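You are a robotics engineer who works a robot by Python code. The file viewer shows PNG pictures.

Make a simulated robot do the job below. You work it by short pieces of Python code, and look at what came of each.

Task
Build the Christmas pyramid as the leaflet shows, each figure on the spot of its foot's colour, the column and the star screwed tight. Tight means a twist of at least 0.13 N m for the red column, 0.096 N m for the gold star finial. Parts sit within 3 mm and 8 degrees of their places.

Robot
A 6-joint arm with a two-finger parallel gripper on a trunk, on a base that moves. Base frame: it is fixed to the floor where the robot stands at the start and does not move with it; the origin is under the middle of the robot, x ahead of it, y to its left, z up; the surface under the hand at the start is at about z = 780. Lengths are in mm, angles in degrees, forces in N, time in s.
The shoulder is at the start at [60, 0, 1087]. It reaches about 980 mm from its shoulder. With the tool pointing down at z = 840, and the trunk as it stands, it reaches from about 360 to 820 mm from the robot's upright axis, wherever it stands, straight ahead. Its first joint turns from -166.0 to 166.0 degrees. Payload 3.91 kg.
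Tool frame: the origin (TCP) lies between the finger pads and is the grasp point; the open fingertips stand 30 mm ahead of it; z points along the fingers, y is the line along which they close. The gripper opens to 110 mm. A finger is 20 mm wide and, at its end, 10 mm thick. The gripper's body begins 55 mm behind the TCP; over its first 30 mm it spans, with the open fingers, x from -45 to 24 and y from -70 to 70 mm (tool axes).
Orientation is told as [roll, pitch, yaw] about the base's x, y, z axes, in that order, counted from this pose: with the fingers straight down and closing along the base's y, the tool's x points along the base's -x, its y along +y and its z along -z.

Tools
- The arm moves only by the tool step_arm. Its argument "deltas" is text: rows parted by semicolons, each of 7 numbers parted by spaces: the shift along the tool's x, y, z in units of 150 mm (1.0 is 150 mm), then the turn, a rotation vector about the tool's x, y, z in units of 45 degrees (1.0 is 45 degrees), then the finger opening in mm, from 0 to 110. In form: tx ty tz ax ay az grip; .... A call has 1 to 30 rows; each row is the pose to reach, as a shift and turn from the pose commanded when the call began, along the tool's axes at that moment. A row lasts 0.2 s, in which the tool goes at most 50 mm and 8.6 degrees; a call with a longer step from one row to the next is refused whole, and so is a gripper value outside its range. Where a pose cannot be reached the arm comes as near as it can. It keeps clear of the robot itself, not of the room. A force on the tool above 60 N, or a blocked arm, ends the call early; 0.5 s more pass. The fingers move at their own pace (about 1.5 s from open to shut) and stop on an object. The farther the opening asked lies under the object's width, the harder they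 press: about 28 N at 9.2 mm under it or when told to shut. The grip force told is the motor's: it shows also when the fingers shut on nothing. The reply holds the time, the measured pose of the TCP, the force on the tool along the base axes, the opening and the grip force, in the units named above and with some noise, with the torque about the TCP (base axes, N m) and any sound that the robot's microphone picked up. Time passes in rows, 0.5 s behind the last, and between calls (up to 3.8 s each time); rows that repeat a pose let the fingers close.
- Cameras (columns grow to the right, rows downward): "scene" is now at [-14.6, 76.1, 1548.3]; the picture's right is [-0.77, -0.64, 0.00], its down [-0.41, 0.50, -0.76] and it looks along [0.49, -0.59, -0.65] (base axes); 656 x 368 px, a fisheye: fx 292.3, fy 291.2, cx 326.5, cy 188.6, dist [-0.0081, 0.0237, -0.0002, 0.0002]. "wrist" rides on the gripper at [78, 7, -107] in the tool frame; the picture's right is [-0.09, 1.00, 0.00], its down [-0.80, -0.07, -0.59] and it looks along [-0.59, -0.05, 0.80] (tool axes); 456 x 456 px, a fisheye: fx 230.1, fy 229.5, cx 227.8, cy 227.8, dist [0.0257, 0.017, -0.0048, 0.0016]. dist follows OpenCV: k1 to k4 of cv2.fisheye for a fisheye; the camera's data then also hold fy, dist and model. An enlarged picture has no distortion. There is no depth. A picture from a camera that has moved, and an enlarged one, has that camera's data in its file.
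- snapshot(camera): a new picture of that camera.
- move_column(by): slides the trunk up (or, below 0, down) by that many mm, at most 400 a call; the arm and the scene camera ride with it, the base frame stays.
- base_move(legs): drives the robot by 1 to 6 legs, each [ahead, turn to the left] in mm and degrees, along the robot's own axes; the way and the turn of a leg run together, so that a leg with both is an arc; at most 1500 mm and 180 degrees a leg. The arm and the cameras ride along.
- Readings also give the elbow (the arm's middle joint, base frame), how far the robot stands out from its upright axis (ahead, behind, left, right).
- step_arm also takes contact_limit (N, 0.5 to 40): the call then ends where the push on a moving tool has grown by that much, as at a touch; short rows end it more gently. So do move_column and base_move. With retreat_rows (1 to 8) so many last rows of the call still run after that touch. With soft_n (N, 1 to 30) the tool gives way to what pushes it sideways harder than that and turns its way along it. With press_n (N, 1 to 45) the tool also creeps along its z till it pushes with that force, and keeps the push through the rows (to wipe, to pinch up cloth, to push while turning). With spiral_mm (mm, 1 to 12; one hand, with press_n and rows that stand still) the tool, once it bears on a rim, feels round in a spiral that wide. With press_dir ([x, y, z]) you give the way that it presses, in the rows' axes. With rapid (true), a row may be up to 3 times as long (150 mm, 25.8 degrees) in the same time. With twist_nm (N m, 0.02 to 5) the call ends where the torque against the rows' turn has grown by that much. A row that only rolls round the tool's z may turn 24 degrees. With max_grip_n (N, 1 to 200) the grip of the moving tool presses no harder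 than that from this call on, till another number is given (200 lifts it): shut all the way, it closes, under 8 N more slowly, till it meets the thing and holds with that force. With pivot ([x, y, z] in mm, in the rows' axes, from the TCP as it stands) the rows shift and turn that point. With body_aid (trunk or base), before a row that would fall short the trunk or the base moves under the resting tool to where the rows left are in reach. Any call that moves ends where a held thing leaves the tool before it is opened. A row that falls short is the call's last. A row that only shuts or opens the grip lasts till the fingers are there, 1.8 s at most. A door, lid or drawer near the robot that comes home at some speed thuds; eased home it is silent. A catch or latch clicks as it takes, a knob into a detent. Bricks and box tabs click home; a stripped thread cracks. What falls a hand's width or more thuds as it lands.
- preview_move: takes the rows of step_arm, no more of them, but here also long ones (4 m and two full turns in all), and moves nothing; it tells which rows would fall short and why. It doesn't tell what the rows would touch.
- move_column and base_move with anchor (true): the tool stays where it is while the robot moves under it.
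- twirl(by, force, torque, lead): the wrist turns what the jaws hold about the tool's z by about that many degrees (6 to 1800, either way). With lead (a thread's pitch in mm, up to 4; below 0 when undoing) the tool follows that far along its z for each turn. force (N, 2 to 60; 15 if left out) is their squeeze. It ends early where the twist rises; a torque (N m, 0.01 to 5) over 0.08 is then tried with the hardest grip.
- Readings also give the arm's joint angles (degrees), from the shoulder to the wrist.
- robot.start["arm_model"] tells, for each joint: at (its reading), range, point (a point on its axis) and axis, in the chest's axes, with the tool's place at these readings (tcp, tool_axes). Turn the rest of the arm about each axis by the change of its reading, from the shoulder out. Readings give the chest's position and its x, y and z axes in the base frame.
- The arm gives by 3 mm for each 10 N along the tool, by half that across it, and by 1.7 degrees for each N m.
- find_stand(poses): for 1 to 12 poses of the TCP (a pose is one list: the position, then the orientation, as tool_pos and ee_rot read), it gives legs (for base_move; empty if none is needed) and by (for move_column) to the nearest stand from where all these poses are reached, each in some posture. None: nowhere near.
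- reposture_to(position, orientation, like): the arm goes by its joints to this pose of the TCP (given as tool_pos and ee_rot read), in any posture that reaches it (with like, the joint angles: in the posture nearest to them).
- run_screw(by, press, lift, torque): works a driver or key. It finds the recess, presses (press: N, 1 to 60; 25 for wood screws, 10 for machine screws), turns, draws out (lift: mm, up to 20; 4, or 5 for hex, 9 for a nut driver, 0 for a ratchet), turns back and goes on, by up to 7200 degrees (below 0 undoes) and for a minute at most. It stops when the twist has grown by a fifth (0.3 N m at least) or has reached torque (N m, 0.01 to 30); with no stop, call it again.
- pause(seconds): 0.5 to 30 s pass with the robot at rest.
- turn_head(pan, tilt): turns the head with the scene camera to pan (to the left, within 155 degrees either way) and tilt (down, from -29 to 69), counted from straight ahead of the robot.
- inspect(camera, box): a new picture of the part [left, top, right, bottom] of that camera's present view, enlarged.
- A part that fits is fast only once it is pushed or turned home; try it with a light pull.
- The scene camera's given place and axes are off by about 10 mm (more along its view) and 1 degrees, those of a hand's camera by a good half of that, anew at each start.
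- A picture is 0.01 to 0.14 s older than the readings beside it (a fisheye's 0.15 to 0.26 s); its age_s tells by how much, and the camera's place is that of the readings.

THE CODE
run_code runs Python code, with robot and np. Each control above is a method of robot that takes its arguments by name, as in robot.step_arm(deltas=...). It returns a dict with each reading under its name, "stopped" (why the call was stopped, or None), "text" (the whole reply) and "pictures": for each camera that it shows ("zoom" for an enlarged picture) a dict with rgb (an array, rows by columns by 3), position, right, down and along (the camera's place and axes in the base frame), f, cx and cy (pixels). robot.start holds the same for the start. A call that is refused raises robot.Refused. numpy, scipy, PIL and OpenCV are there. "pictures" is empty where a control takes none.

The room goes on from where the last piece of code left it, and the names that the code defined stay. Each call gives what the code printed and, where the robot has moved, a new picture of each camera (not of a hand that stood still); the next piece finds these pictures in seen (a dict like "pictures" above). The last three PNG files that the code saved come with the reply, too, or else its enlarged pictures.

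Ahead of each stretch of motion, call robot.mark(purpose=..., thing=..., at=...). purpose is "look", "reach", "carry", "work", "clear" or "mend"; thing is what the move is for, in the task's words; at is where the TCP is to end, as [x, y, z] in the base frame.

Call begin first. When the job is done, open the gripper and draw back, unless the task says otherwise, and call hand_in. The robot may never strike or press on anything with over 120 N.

Request:
begin()

```text
The code runs in /workdir/runs/start0.
time_s: 0.0
tool_pos: [390.7, 289.9, 1132.4]
ee_rot: [0.0, 0.0, 0.0]
contact_force: [1.1, -0.2, 0.4]
torque: [0.0, -0.02, -0.01]
gripper_width: 110.1
grip_force: 0.1
joint angles: [-41.4, 8.3, 0.0, 109.8, 0.0, 61.9, 41.4]
elbow: [130.9, 65.2, 1477.6]
trunk travel left (down, up): [-512.0, 98.0]
robot x, y, heading: [-0.0, 1.9, -0.2]
stands out: [446.0, 260.0, 361.0, 263.0]
chest position: [-0.0, 0.8, 1087.9]
chest axes: [[1.0, -0.0001, -0.0001], [0.0001, 1.0, -0.0001], [0.0001, 0.0001, 1.0]]
head pan, tilt: [-50.2, 40.2]
at 0 s; pictures: scene, wrist
```

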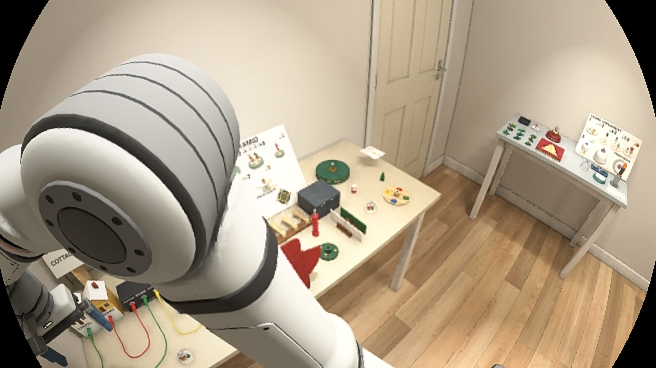

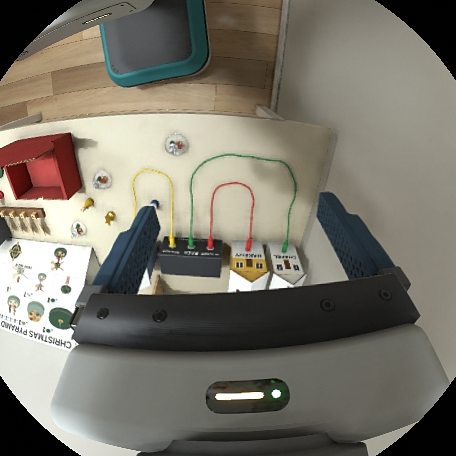

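```python
import json
print({k:(v if k not in('pictures',) else None) for k,v in robot.start.items() if k!='text'})
for c,p in robot.start['pictures'].items():
    print(c,{k:v for k,v in p.items() if k!='rgb'})
a=robot.inspect(camera='scene',box=[225,110,335,230])
b=robot.inspect(camera='scene',box=[300,130,440,250])
c=robot.inspect(camera='wrist',box=[0,225,120,355])
```

```text
{'stopped': None, 'time_s': 0.0, 'tool_pos': [390.7, 289.9, 1132.4], 'ee_rot': [0.0, 0.0, 0.0], 'contact_force': [1.1, -0.2, 0.4], 'torque': [0.0, -0.02, -0.01], 'gripper_width': 110.1, 'grip_force': 0.1, 'joint angles': [-41.4, 8.3, 0.0, 109.8, 0.0, 61.9, 41.4], 'elbow': [130.9, 65.2, 1477.6], 'trunk travel left (down, up)': [-512.0, 98.0], 'robot x, y, heading': [-0.0, 1.9, -0.2], 'stands out': [446.0, 260.0, 361.0, 263.0], 'chest position': [-0.0, 0.8, 1087.9], 'chest axes': [[1.0, -0.0001, -0.0001], [0.0001, 1.0, -0.0001], [0.0001, 0.0001, 1.0]], 'head pan, tilt': [-50.2, 40.2], 'pictures': None, 'arm_model': {'at': [-41.41, 8.26, 0.0, 109.8, 0.0, 61.94, 41.41], 'range': [[-164.0, 164.0], [-84.0, 118.0], [0.0, 0.0], [2.0, 147.0], [-164.0, 164.0], [-115.0, 115.0], [-172.0, 172.0]], 'point': [[59.9, 0.0, -159.8], [59.9, -0.1, 0.2], [72.9, 11.3, 118.9], [131.0, 62.6, 390.6], [222.7, 143.5, 368.3], [389.3, 290.4, 249.9], [389.3, 290.4, 179.9]], 'axis': [[0.0001, 0.0001, -1.0], [-0.6614, 0.75, 0.0], [0.0, 0.0, 0.0], [-0.6614, 0.75, 0.0], [0.6619, 0.5837, -0.4703], [-0.6614, 0.75, 0.0], [0.0001, 0.0001, -1.0]], 'slides': [False, False, False, False, False, False, False], 'tcp': [389.3, 290.4, 44.9], 'tool_axes': [[-1.0, 0.0, -0.0001], [0.0, 1.0, 0.0001], [0.0001, 0.0001, -1.0]]}}
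scene {'position': array([ -14.6,   76.1, 1548.3]), 'right': array([-7.678e-01, -6.406e-01,  1.000e-04]), 'down': array([-0.4135,  0.4955, -0.7639]), 'along': array([ 0.4894, -0.5866, -0.6453]), 'f': 292.3, 'cx': 326.5, 'cy': 188.6, 'fy': 291.2, 'dist': array([-0.0081,  0.0237, -0.0002,  0.0002]), 'model': 'fisheye', 'age_s': 0.215}
wrist {'position': array([ 312.1,  296.6, 1237.3]), 'right': array([ 8.760e-02,  9.961e-01, -5.000e-04]), 'down': array([ 0.8015, -0.0703,  0.5939]), 'along': array([ 0.5916, -0.0524, -0.8046]), 'f': 230.1, 'cx': 227.8, 'cy': 227.8, 'fy': 229.5, 'dist': array([ 0.0257,  0.017 , -0.0048,  0.0016]), 'model': 'fisheye', 'age_s': 0.233}
at 0 s; pictures: 002_zoom.png, 003_zoom.png, 004_zoom.png
```

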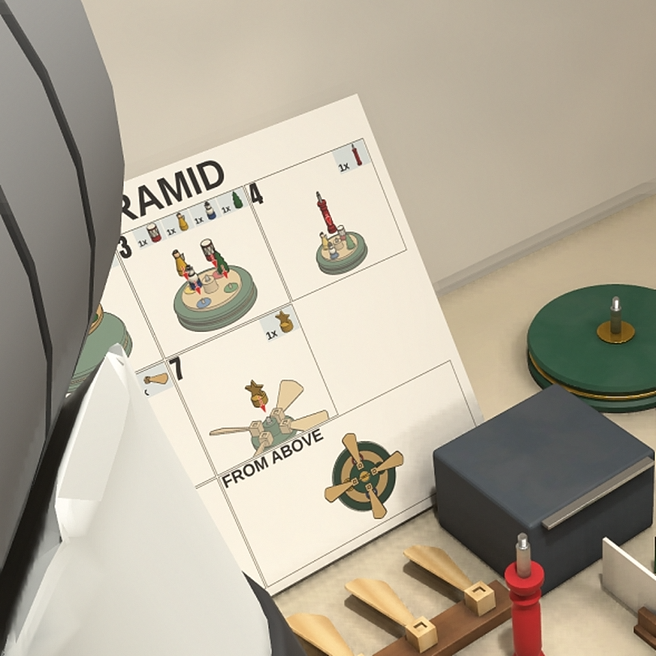

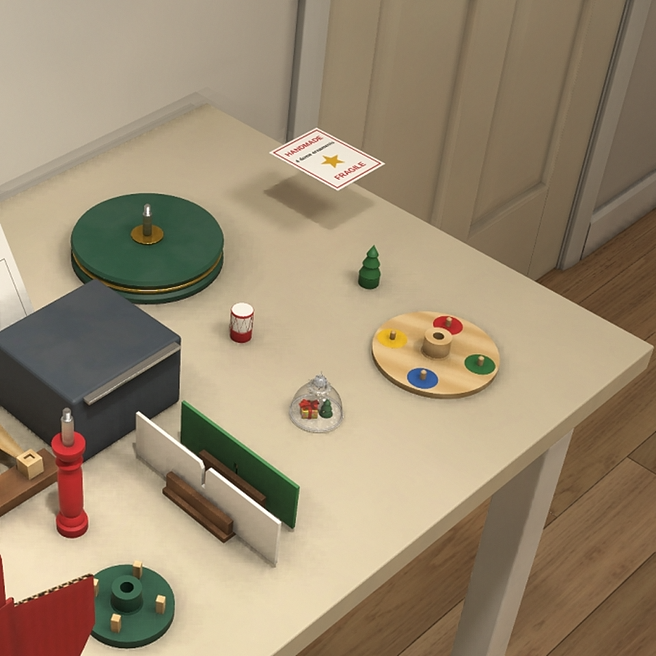

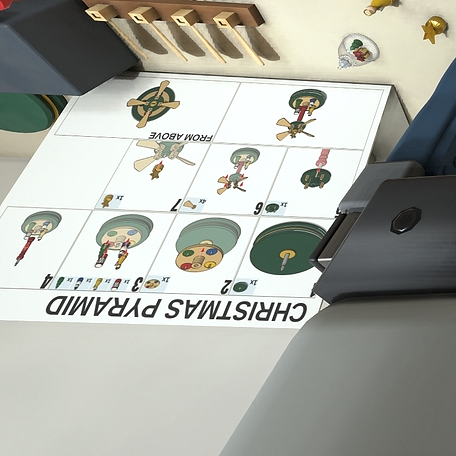

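```python
from PIL import Image
import cv2
def save(rgb,name,scale=1,rot=0):
    im=Image.fromarray(np.asarray(rgb).astype(np.uint8))
    if rot: im=im.rotate(rot,expand=True)
    if scale!=1: im=im.resize((int(im.width*scale),int(im.height*scale)),Image.LANCZOS)
    im.save(name)
def zoom(cam,box):
    r=robot.inspect(camera=cam,box=[int(v) for v in box])
    return r['pictures']['zoom']
z1=zoom('wrist',[35,270,105,345]); save(z1['rgb'],'a.png',2,180)
z2=zoom('wrist',[0,260,65,335]); save(z2['rgb'],'b.png',2,180)
z3=zoom('wrist',[20,230,100,305]); save(z3['rgb'],'c.png',2,180)
print({k:v for k,v in z1.items() if k!='rgb'})
```

```text
{'position': array([ 312.1,  296.6, 1237.3]), 'right': array([ 8.760e-02,  9.961e-01, -5.000e-04]), 'down': array([ 0.8015, -0.0703,  0.5939]), 'along': array([ 0.5916, -0.0524, -0.8046]), 'f': 761.2, 'cx': 906.0, 'cy': -126.0, 'age_s': 0.233}
at 0 s; pictures: a.png, b.png, c.png
```

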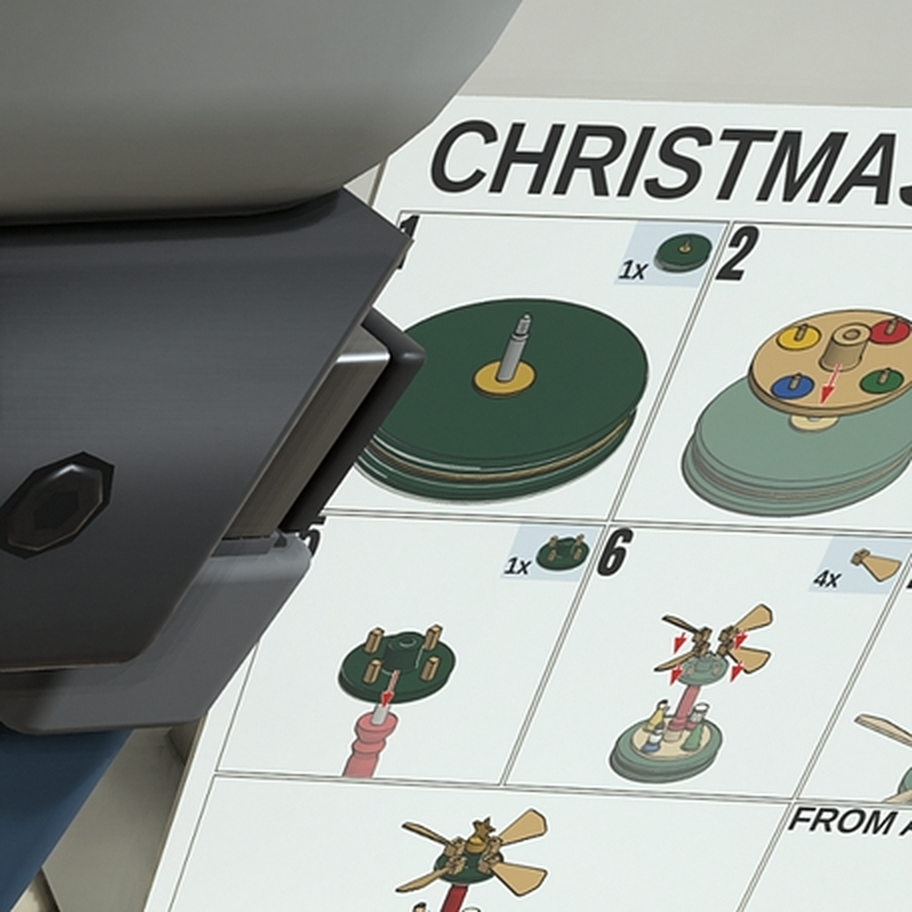

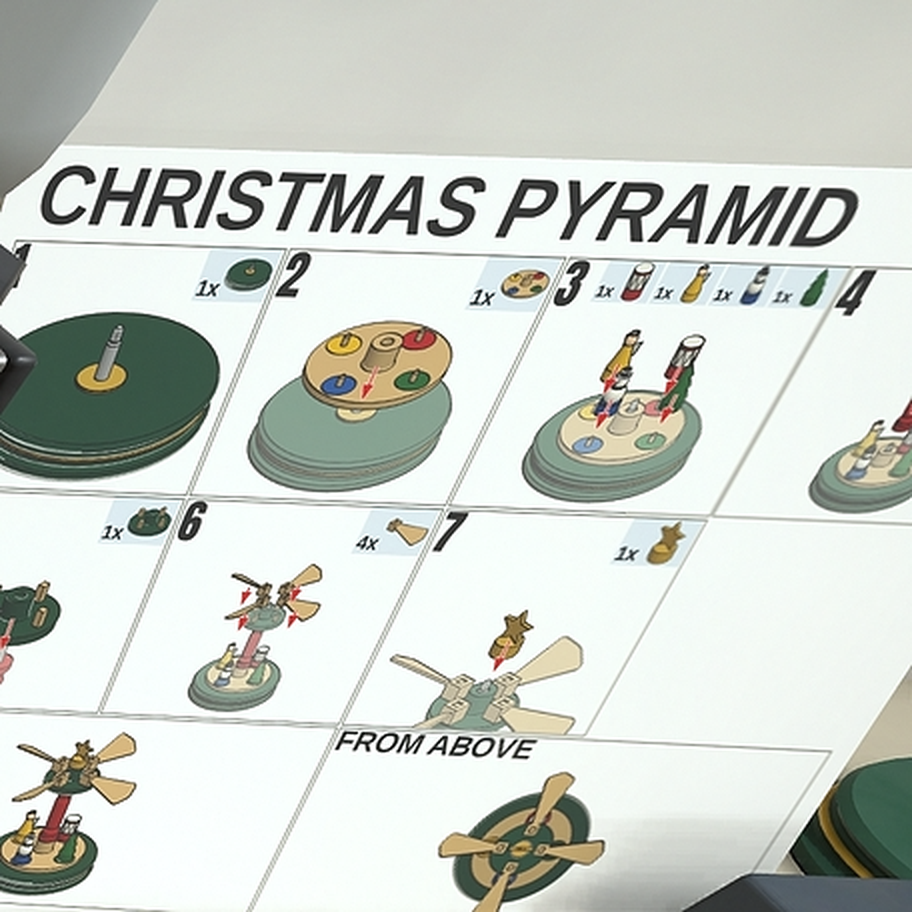

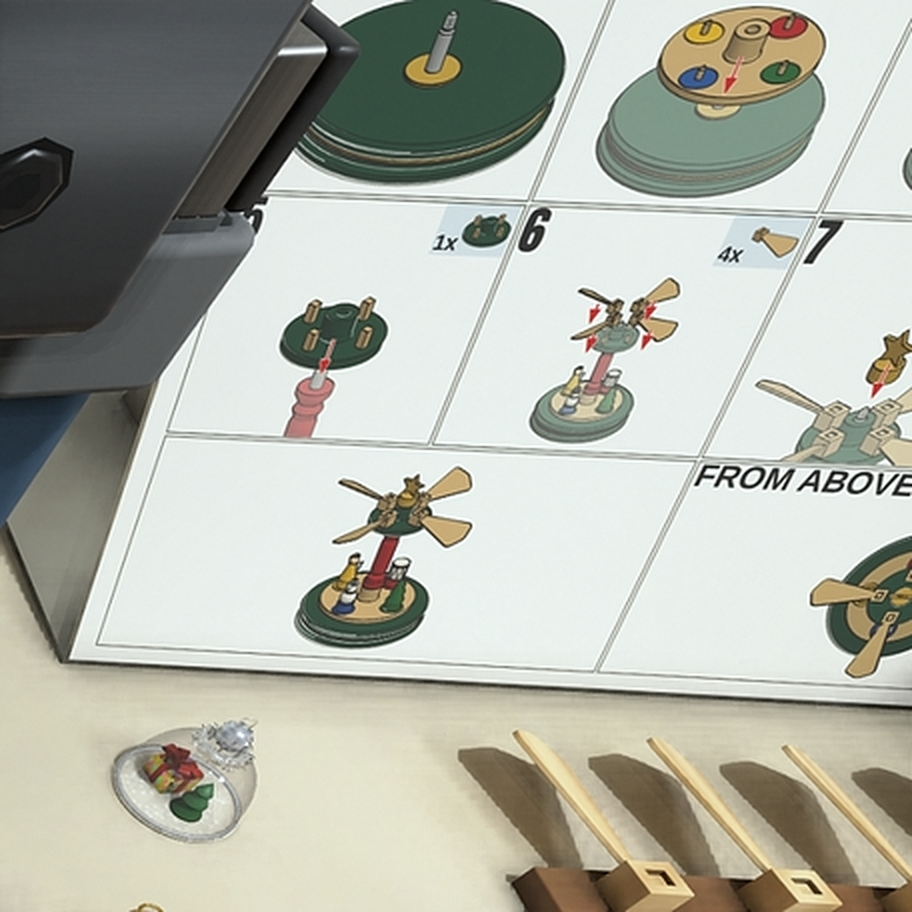

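```python
z1=zoom('wrist',[60,155,140,235]); save(z1['rgb'],'a.png',2,180)
z2=zoom('wrist',[0,120,120,245]); save(z2['rgb'],'b.png',2,180)
z3=zoom('wrist',[120,110,340,310]); save(z3['rgb'],'c.png',2,180)
```

```text
at 0 s; pictures: a.png, b.png, c.png
```

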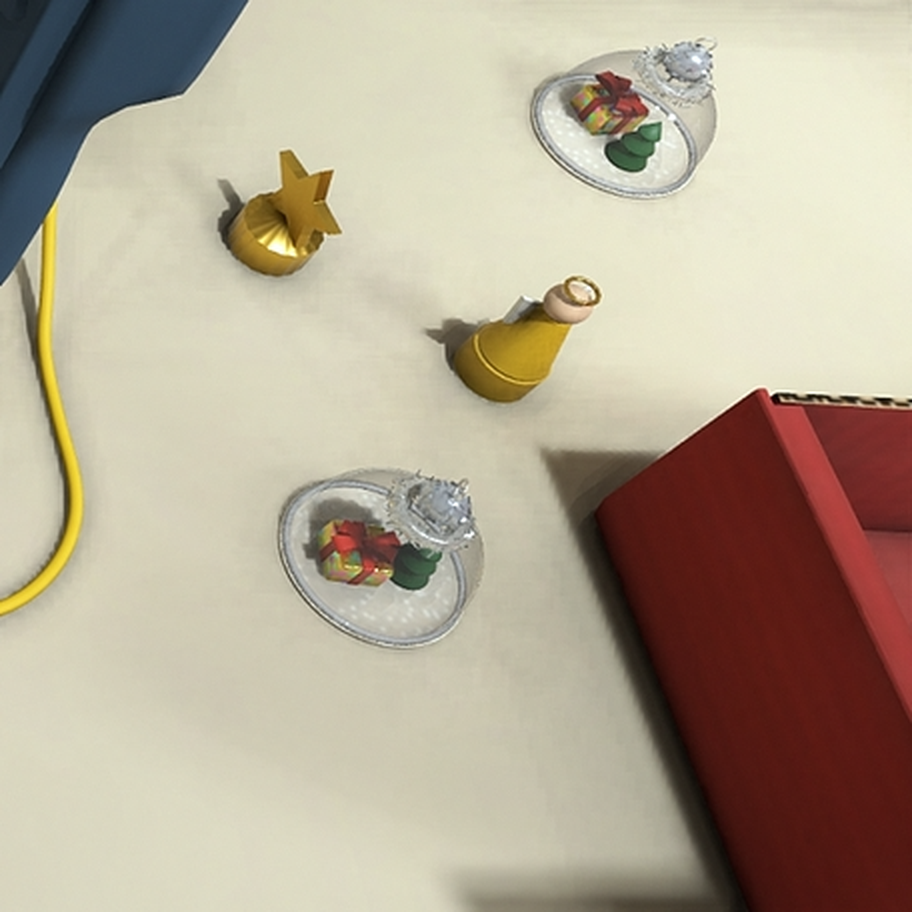

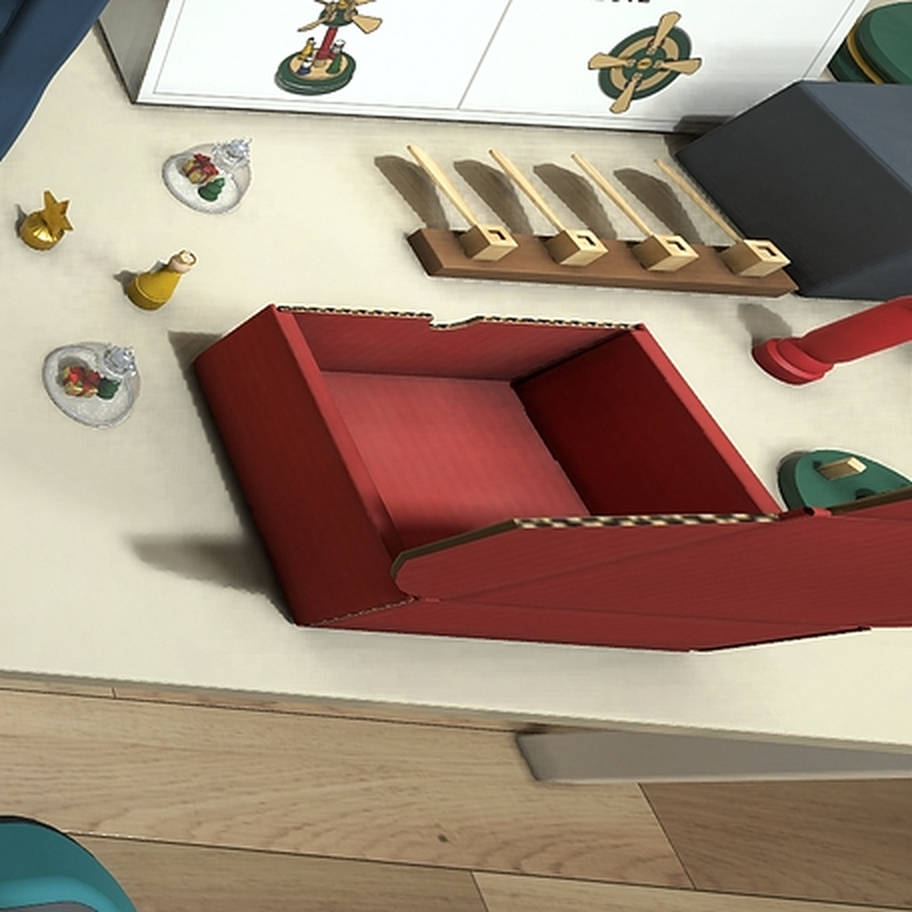

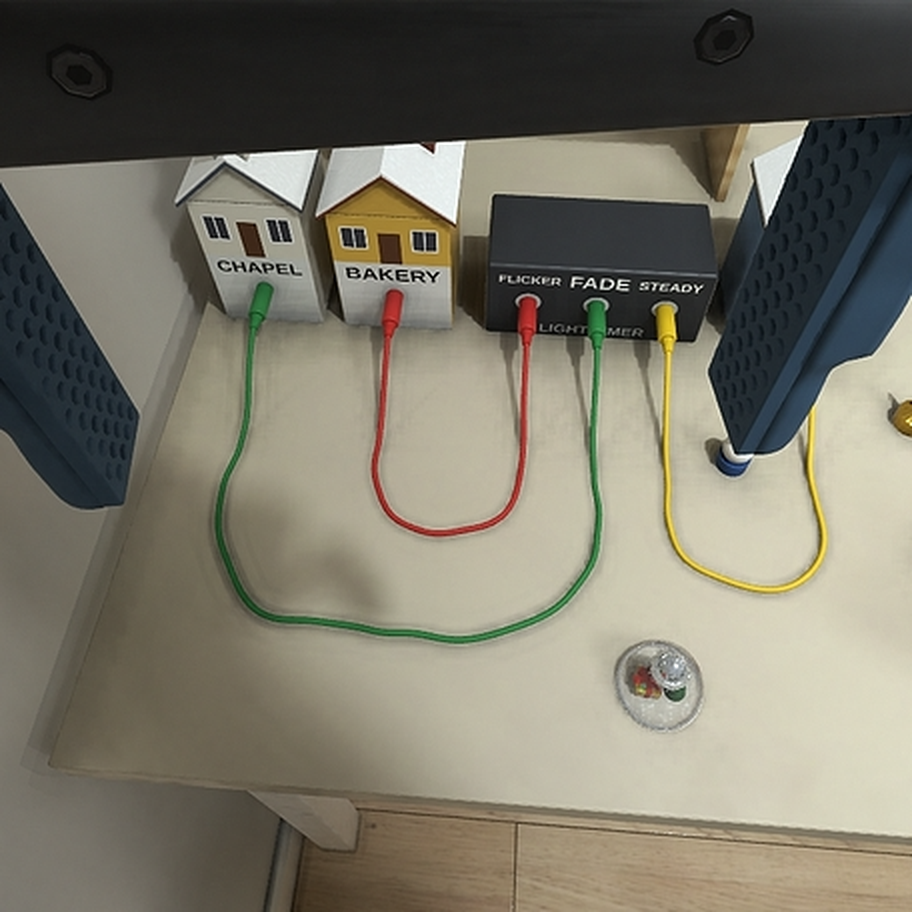

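```python
from scipy.spatial.transform import Rotation as Rot
np.set_printoptions(precision=1,suppress=True,linewidth=160)
def ray(p,u,v):
    f=p['f']; fy=p.get('fy',f) or f
    x=(u-p['cx'])/f; y=(v-p['cy'])/fy
    if p.get('model')=='fisheye':
        k=p['dist']; td=np.hypot(x,y); t=td
        for _ in range(20):
            t2=t*t
            g=t*(1+k[0]*t2+k[1]*t2**2+k[2]*t2**3+k[3]*t2**4)-td
            dg=1+3*k[0]*t2+5*k[1]*t2**2+7*k[2]*t2**3+9*k[3]*t2**4
            t-=g/dg
        s=np.sin(t)/max(td,1e-9); c=np.array([x*s,y*s,np.cos(t)])
    else: c=np.array([x,y,1.0])
    d=c[0]*np.array(p['right'])+c[1]*np.array(p['down'])+c[2]*np.array(p['along'])
    return np.array(p['position'],float),d/np.linalg.norm(d)
def onz(p,u,v,z):
    o,d=ray(p,u,v); return o+d*(z-o[2])/d[2]
def proj(p,P):
    q=np.asarray(P,float)-np.array(p['position'])
    c=np.stack([q@np.array(p['right']),q@np.array(p['down']),q@np.array(p['along'])],-1)
    f=p['f']; fy=p.get('fy',f) or f
    if p.get('model')=='fisheye':
        k=p['dist']; r=np.hypot(c[...,0],c[...,1]); t=np.arctan2(r,c[...,2]); t2=t*t
        td=t*(1+k[0]*t2+k[1]*t2**2+k[2]*t2**3+k[3]*t2**4); s=td/np.maximum(r,1e-9)
        return np.stack([p['cx']+f*c[...,0]*s,p['cy']+fy*c[...,1]*s],-1)
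    return np.stack([p['cx']+f*c[...,0]/c[...,2],p['cy']+fy*c[...,1]/c[...,2]],-1)
def tri(obs):
    A=np.zeros((3,3));b=np.zeros(3);R=[]
    for p,u,v in obs:
        o,d=ray(p,u,v);M=np.eye(3)-np.outer(d,d);A+=M;b+=M@o;R.append((o,M))
    X=np.linalg.solve(A,b); return X,[round(float(np.linalg.norm(M@(X-o))),2) for o,M in R]
def r180(u,v,s=2,n=456): return (n-1-((u+.5)/s-.5), n-1-((v+.5)/s-.5))
for nm,z,u,v,h in [('star',z1,272,240,780),('angel',z1,495,372,780),('dome1',z1,617,135,780),('dome2',z1,372,563,780),('blue',z3,732,465,780),('dome3',z3,660,687,780),('box c1',z2,297,625,780),('box c2',z2,197,357,780),('column',z2,785,362,780),('rack l',z2,430,275,780),('rack r',z2,790,295,780),('leaf l',z2,135,103,780),('table corner',z3,50,768,780),('table edge',z3,900,830,780),('table edge',z2,900,745,780)]:
    print(nm,onz(z,*r180(u,v),h))
zb=b['pictures']['zoom'] if isinstance(b,dict) else None
for nm,u,v,h in [('base',147,235,805),('plate',437,353,786),('tree',369,283,780),('drum',241,335,780),('dome',316,415,780),('column',72,526,780),('hub',127,608,786),('corner',652,350,780),('corner',203,92,780),('edge',250,656,780),('card',327,160,780),('darkbox',85,457,780)]:
    print(nm,onz(zb,u,v,h))
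```

```text
star [582.4 -28.7 780. ]
angel [533.1 -73.8 780. ]
dome1 [ 611.1 -153.4  780. ]
dome2 [480.2 -12.7 780. ]
blue [559.2 101.3 780. ]
dome3 [426.6 179.7 780. ]
box c1 [354.  -59.1 780. ]
box c2 [491.7 -84.  780. ]
column [ 459.1 -420.1  780. ]
rack l [ 531.5 -255.7  780. ]
rack r [ 499.2 -463.8  780. ]
leaf l [ 683.4 -142.3  780. ]
table corner [414.4 502.7 780. ]
table edge [348.9  77.  780. ]
table edge [ 284.3 -299.7  780. ]
base [ 611.1 -715.9  805. ]
plate [ 318.2 -764.   786. ]
tree [ 420.7 -818.4  780. ]
drum [ 470.1 -678.1  780. ]
dome [ 360.4 -634.3  780. ]
column [ 438.1 -409.3  780. ]
hub [ 352.6 -372.9  786. ]
corner [ 174.5 -898.   780. ]
corner [  758.4 -1003.2   780. ]
edge [ 262.4 -400.   780. ]
card [ 568.3 -973.7  780. ]
darkbox [ 478.8 -471.5  780. ]
at 0 s; pictures: none, as the robot has not moved
```

```python
s1=zoom('scene',[345,135,420,210]); save(s1['rgb'],'a.png',1.4)
s2=zoom('scene',[290,195,365,270]); save(s2['rgb'],'b.png',1.4)
s3=zoom('wrist',[0,0,300,150]); save(s3['rgb'],'c.png',2)
print(onz(z2,*r180(525,755),0))
w0=robot.start['pictures']['wrist']
for uv in [(108,75),(125,87),(190,75),(208,55),(206,5),(100,25)]:
    print(uv,onz(w0,*uv,250))
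```

```text
[ 267.3 -856.3    0. ]
(108, 75) [ 198.7 -198.2  250. ]
(125, 87) [ 269.8 -131.5  250. ]
(190, 75) [273.9 149.3 250. ]
(208, 55) [201.9 229.  250. ]
(206, 5) [ -5.  242.1 250. ]
(100, 25) [ -26.8 -193.6  250. ]
at 0 s; pictures: a.png, b.png, c.png
```

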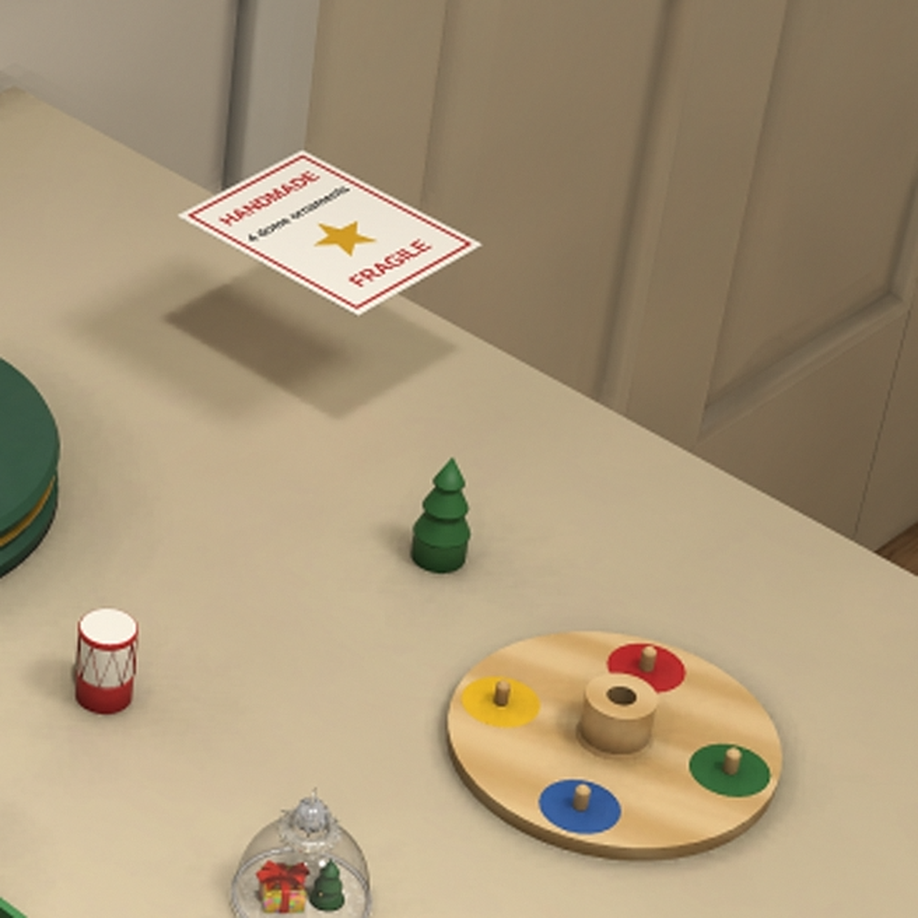

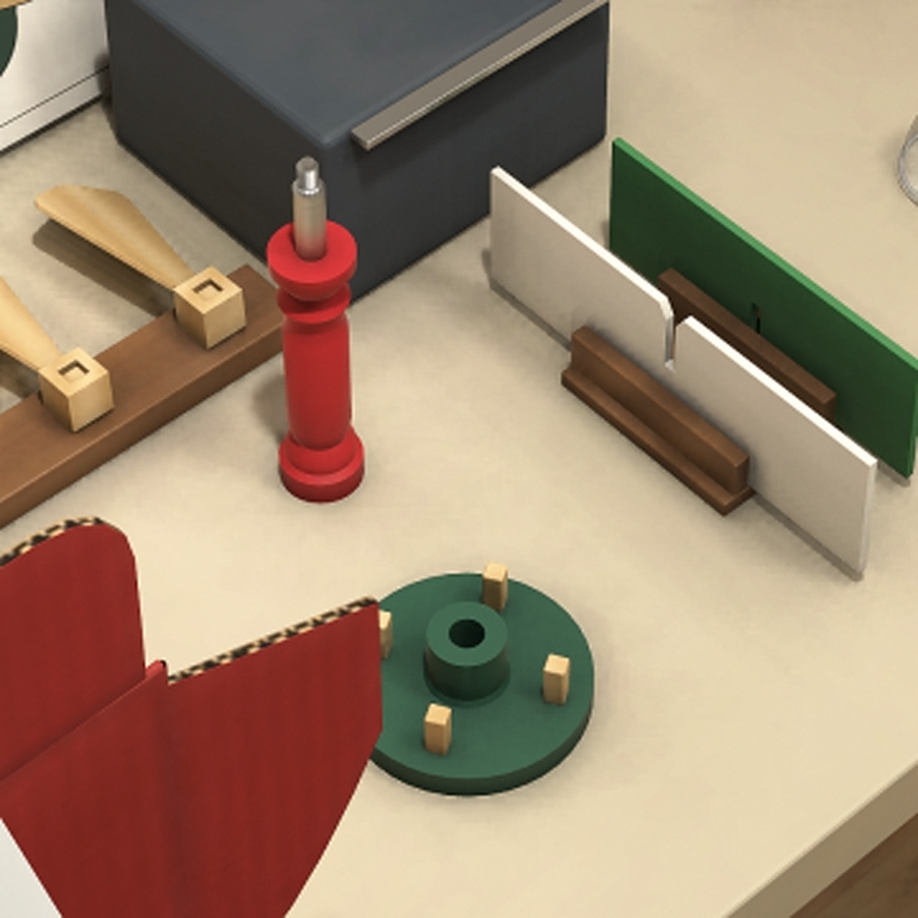

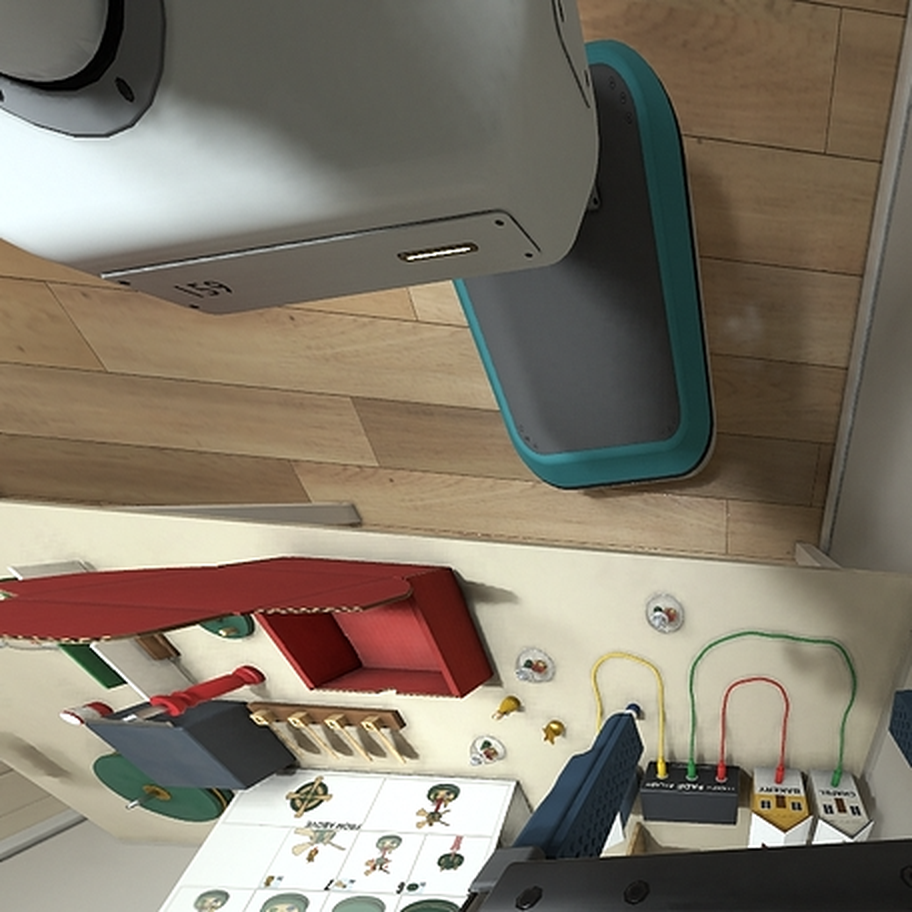

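```python
U=np.array([0.986,-0.168,0]);V=np.array([0.168,0.986,0])
def onplane(p,u,v,n,c):
    o,d=ray(p,u,v); return o+d*(c-o@n)/(d@n)
def sc(u,v,s): return ((u+.5)/s-.5,(v+.5)/s-.5)
for uv in [(377,600),(162,662),(100,518),(380,735)]:
    print([onplane(s2,*sc(*uv,1.4),U,c) for c in (340,358,380)])
print(tri([(s2,*sc(162,662,1.4)),(z2,*r180(817,512))]))
print('col top',tri([(s2,*sc(307,163,1.4)),(s3,*sc(128,716,2))]))
print('base pin',tri([(zb,147,206),(s3,*sc(128,805,2))]))
za=a['pictures']['zoom']; zc=c['pictures']['zoom']
print('leaf top right', tri([(za,358,95),(zc,-40,318)]))
print('leaf bottom', onz(za,265,597,780), onz(za,436,508,780))
print('dark box', onz(s2,*sc(118,138,1.4),780),onz(s2,*sc(606,137,1.4),780), onz(s2,*sc(322,322,1.4),780))
P=onz(s2,*sc(606,137,1.4),780)
print(proj(zb,[P+[0,0,h] for h in (0,50,60,70,80)]))
```

```text
[array([ 298. , -275.1,  961.6]), array([ 313.3, -292.3,  932.9]), array([ 332. , -313.3,  897.7])]
[array([ 307.4, -219.9,  987.3]), array([ 323.2, -234.4,  959.8]), array([ 342.4, -252.1,  926.2])]
[array([ 309.2, -208.8, 1040.6]), array([ 325.1, -222.8, 1015.7]), array([ 344.5, -239.9,  985.3])]
[array([ 298. , -275.1,  914.1]), array([ 313.3, -292.3,  883. ]), array([ 332. , -313.4,  845. ])]
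(array([ 381.6, -291.9,  836.4]), [11.62, 11.62])
col top (array([ 451.3, -418.8,  896. ]), [4.9, 4.9])
base pin (array([ 620.9, -720.7,  840.3]), [7.78, 7.78])
leaf top right (array([ 776.3, -593.5, 1031. ]), [15.75, 15.75])
leaf bottom [ 625.3 -340.9  780. ] [ 596.9 -483.9  780. ]
dark box [ 581.9 -472.6  780. ] [ 460.8 -574.2  780. ] [ 477.4 -454.   780. ]
[[179.  400. ]
 [180.8 356.7]
 [181.2 347.7]
 [181.6 338.6]
 [182.  329.4]]
at 0 s; pictures: none, as the robot has not moved
```

```python
robot.mark(purpose='reach',thing='turntable plate',at=[470,-425,1132])
r=robot.base_move(legs=[[0,-93],[305,0],[0,43]])
print(r['text'])
r=robot.turn_head(pan=15,tilt=46)
print(r['text'])
```

```text
time_s: 9.1
tool_pos: [467.8, -407.1, 1131.1]
ee_rot: [0.1, -0.2, -48.6]
contact_force: [-0.1, 0.0, -0.1]
torque: [0.01, -0.01, -0.02]
gripper_width: 110.1
grip_force: 0.0
joint angles: [-41.3, 8.2, 0.0, 109.9, 0.1, 61.7, 41.3]
elbow: [125.5, -362.9, 1479.5]
trunk travel left (down, up): [-512.0, 98.0]
robot x, y, heading: [-4.3, -306.1, -48.8]
stands out: [446.0, 260.0, 361.0, 263.0]
chest position: [-7.1, -304.8, 1086.6]
chest axes: [[0.6596, -0.7516, -0.0002], [0.7516, 0.6596, -0.0002], [0.0003, 0.0, 1.0]]
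head pan, tilt: [-50.2, 40.2]
time_s: 10.8
tool_pos: [467.5, -407.0, 1131.2]
ee_rot: [0.2, -0.2, -48.6]
contact_force: [-0.1, 0.4, 0.8]
torque: [-0.01, 0.04, 0.03]
gripper_width: 110.1
grip_force: 0.0
joint angles: [-41.4, 8.2, 0.0, 109.9, 0.1, 61.7, 41.3]
elbow: [125.5, -362.9, 1479.5]
trunk travel left (down, up): [-512.0, 98.0]
robot x, y, heading: [-4.3, -306.2, -48.8]
stands out: [446.0, 260.0, 360.0, 263.0]
chest position: [-7.3, -304.8, 1086.6]
chest axes: [[0.6597, -0.7515, -0.0001], [0.7515, 0.6597, -0.0001], [0.0001, 0.0, 1.0]]
head pan, tilt: [14.9, 46.0]
at 11 s; pictures: scene, wrist
```

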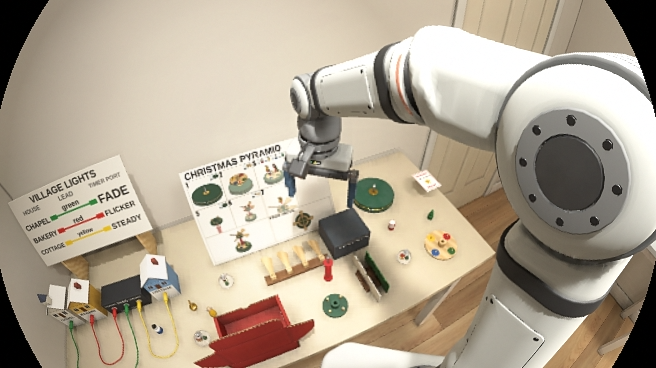

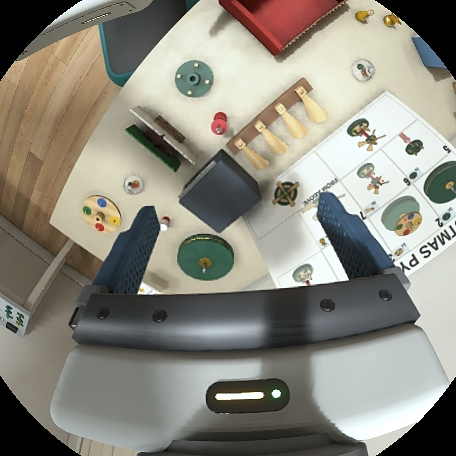

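```python
rs=[robot.snapshot(camera='wrist') for _ in range(4)]
print(rs[0].keys()); print(rs[0]['text'])
np.set_printoptions(precision=4,suppress=True,linewidth=160)
for q in rs:
    p=q['pictures']['wrist']; print(q.get('tool_pos'),q.get('ee_rot'),p['position'],p['right'],p['along'])
l1=zoom('wrist',[265,172,305,212]); save(l1['rgb'],'a.png',2,130)
l2=zoom('wrist',[335,105,395,165]); save(l2['rgb'],'b.png',2,130)
l3=zoom('scene',[245,150,315,220]); save(l3['rgb'],'c.png',1.5)
```

```text
dict_keys(['stopped', 'text', 'taken', 'pictures'])
taken
None None [ 421.  -345.3 1238.1] [0.8067 0.5909 0.0026] [ 0.3537 -0.4794 -0.8031]
None None [ 421.  -345.3 1238.1] [0.8067 0.5909 0.0026] [ 0.3537 -0.4794 -0.8031]
None None [ 421.  -345.3 1238.1] [0.8067 0.5909 0.0026] [ 0.3537 -0.4794 -0.8031]
None None [ 421.  -345.3 1238.1] [0.8067 0.5909 0.0026] [ 0.3537 -0.4794 -0.8031]
at 11 s; pictures: a.png, b.png, c.png
```

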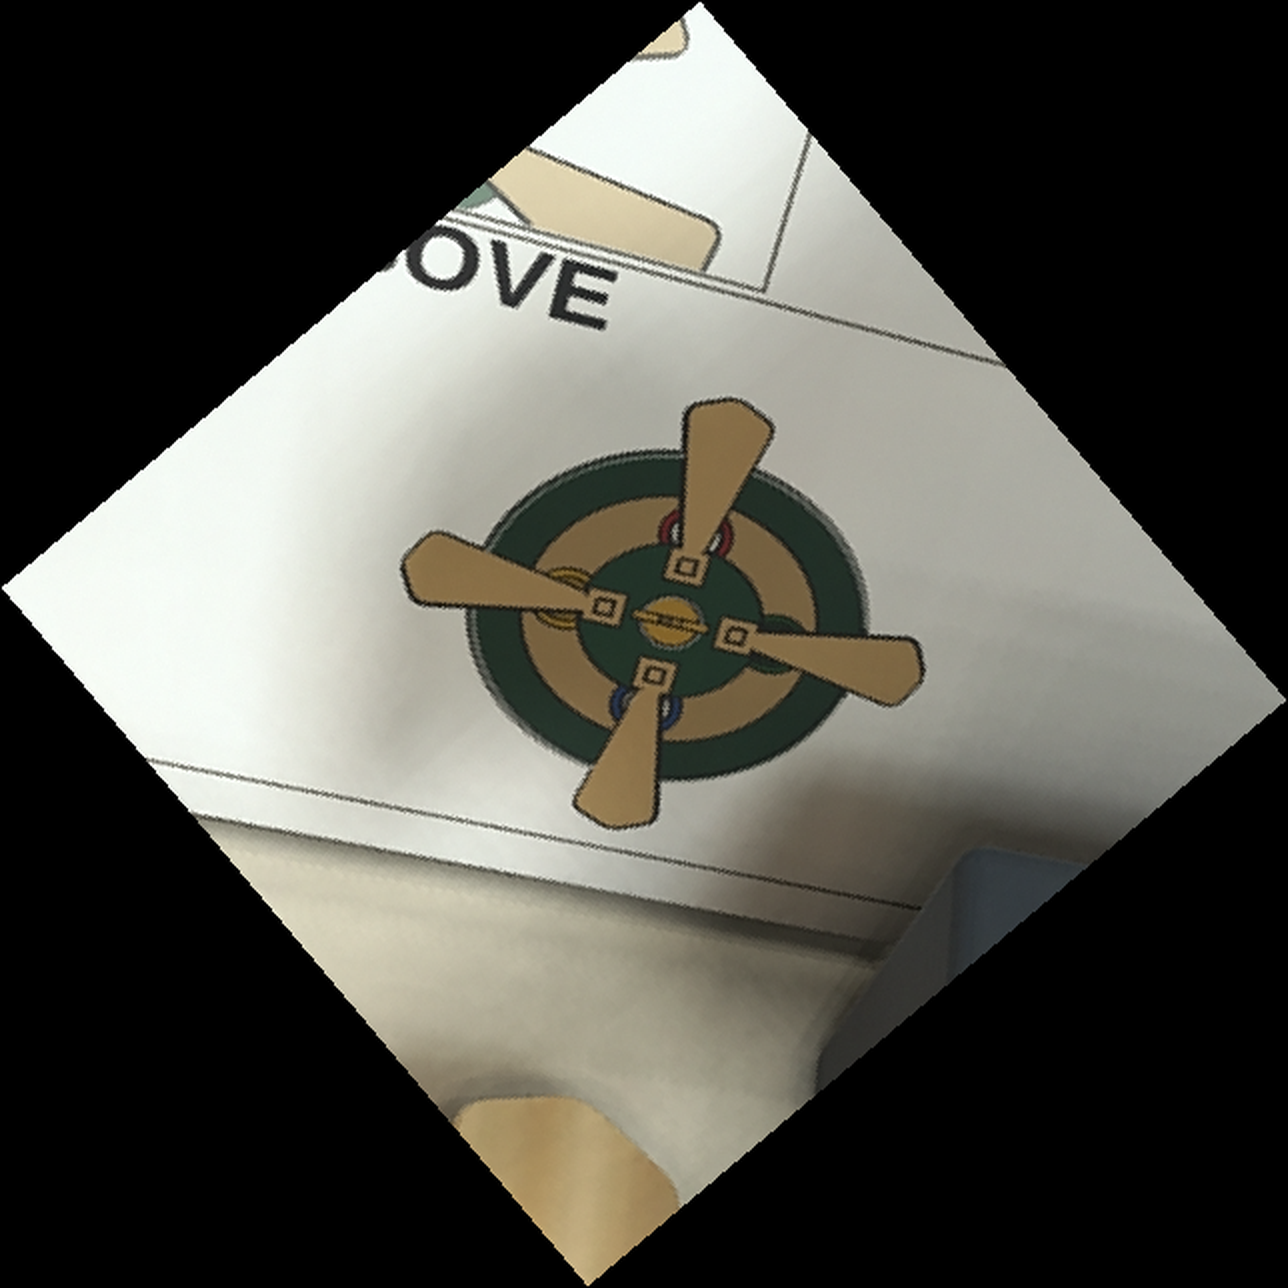

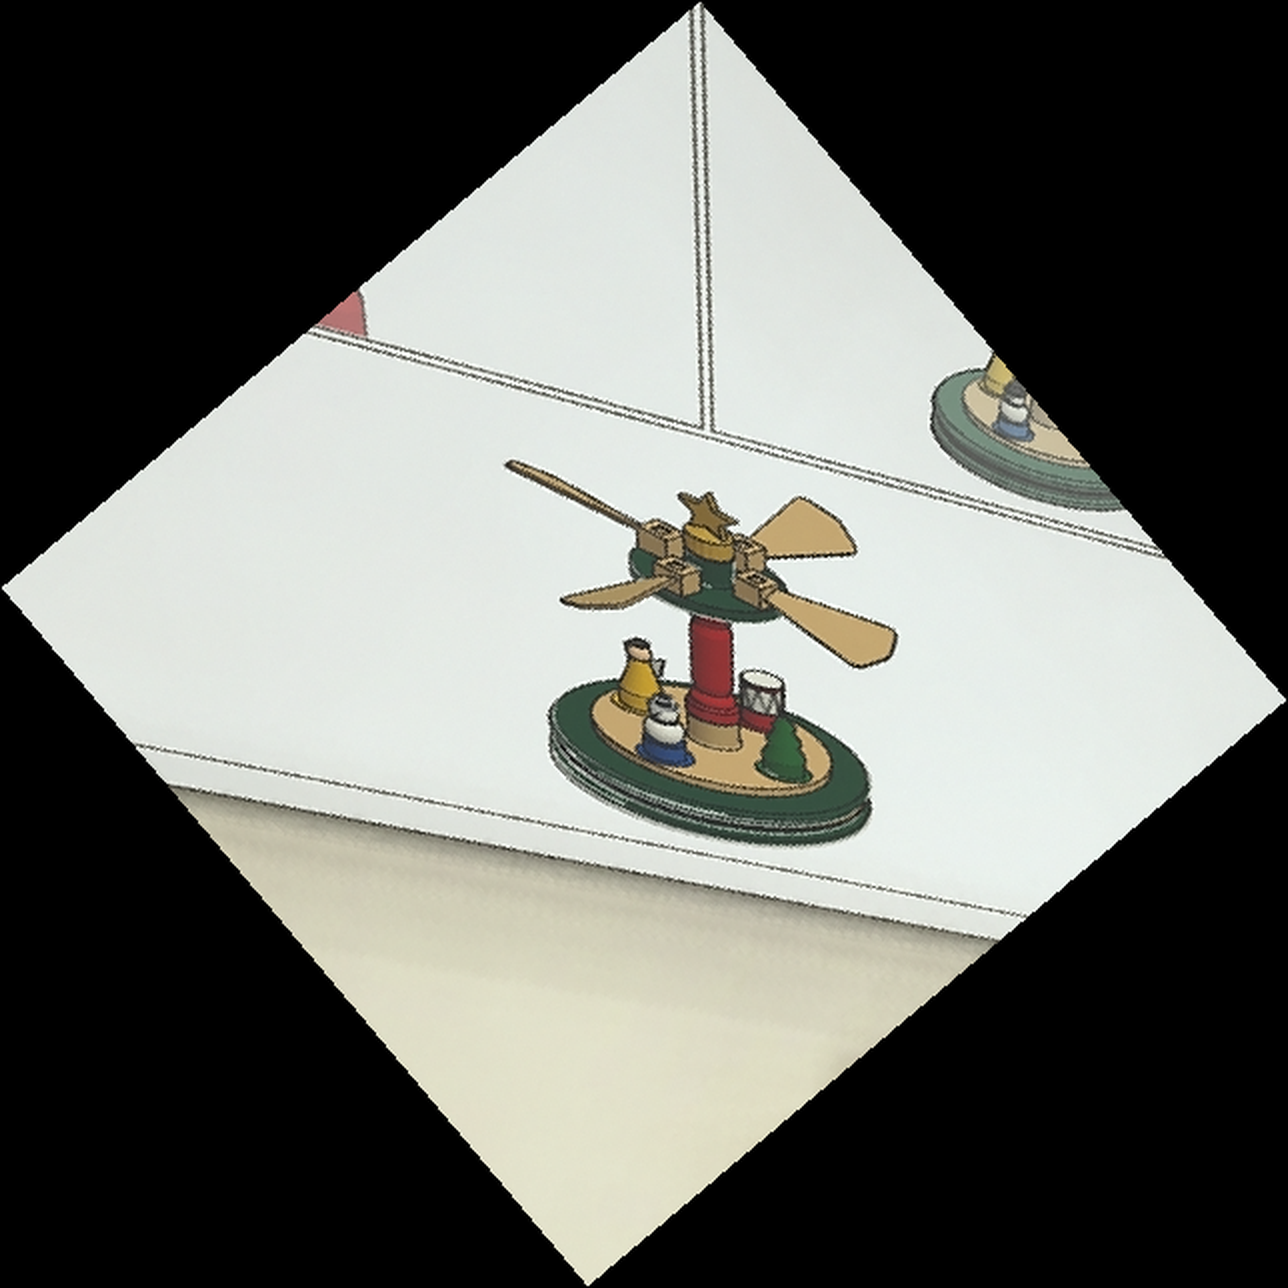

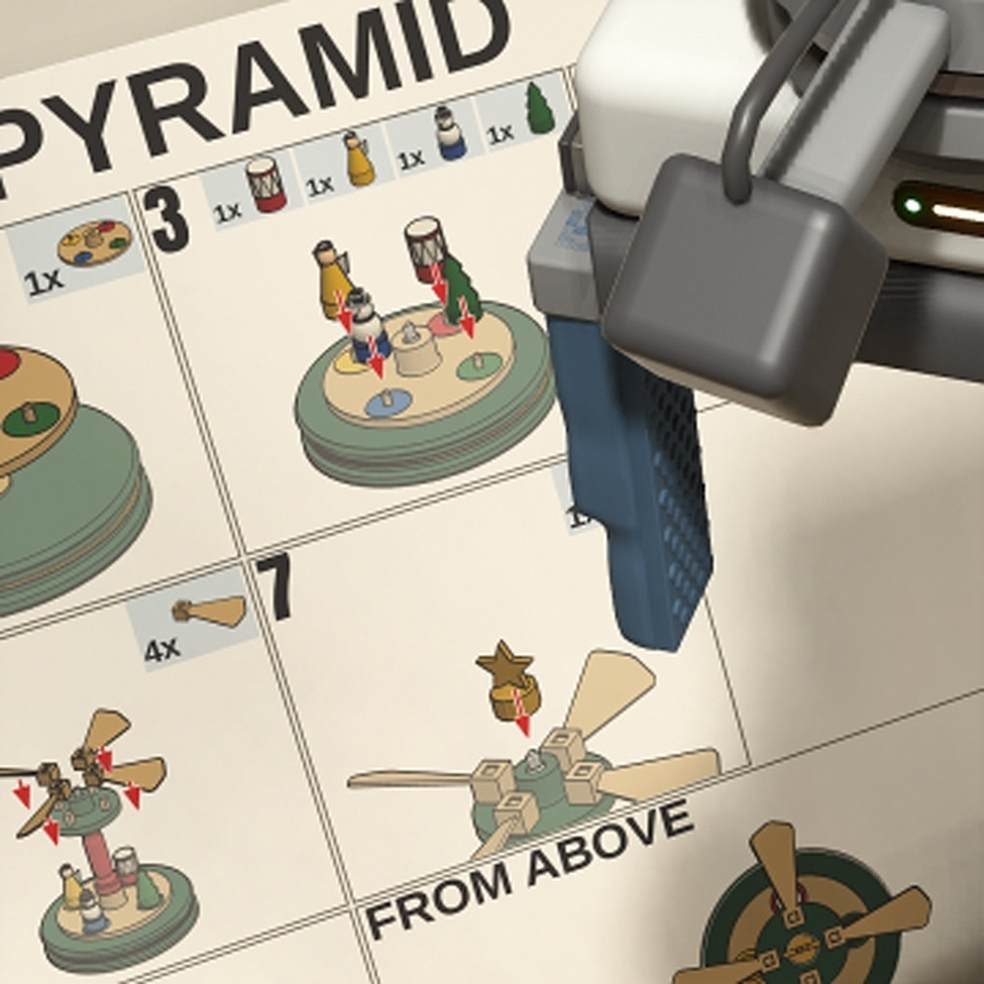

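```python
import time
last=r
t0=time.time()
def zat(cam,P,half,p=None):
    p=p or robot.snapshot(camera=cam)['pictures'][cam]
    u,v=proj(p,P); H,W=p['rgb'].shape[:2]
    u=min(max(u,half),W-half); v=min(max(v,half),H-half)
    return zoom(cam,[round(u-half),round(v-half),round(u-half)+2*half,round(v-half)+2*half])
def mont(ims,name,cols=2,size=600):
    ims=[Image.fromarray(np.asarray(i['rgb'] if isinstance(i,dict) else i).astype(np.uint8)) for i in ims]
    rows=(len(ims)+cols-1)//cols
    M=Image.new('RGB',(cols*size,rows*size))
    for k,i in enumerate(ims): M.paste(i.resize((size,size),Image.LANCZOS),((k%cols)*size,(k//cols)*size))
    M.save(name)
W1={}
W1['full']=robot.snapshot(camera='wrist')['pictures']['wrist']
W1['plate']=zoom('wrist',[65,175,141,251])
W1['base']=zoom('wrist',[168,218,244,294])
W1['hub']=zoom('wrist',[156,40,232,116])
W1['rack']=zoom('wrist',[222,70,332,180])
print(time.time()-t0)
mont([W1[k] for k in ('plate','base','hub','rack')],'a.png',2,684)
F1=zoom('wrist',[112,190,188,266]);F2=zoom('wrist',[295,175,371,251])
mont([F1,F2],'b.png',2,684)
for k in ('plate','base','hub','rack'): print(k,W1[k]['f'],W1[k]['cx'],W1[k]['cy'],W1[k]['rgb'].shape)
```

```text
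5.127795696258545
plate 997.0 849.6 306.3 (456, 456, 3)
base 1316.8 359.6 57.4 (456, 456, 3)
hub 836.9 389.0 895.7 (456, 456, 3)
rack 693.5 39.6 602.2 (456, 456, 3)
at 11 s; pictures: a.png, b.png
```

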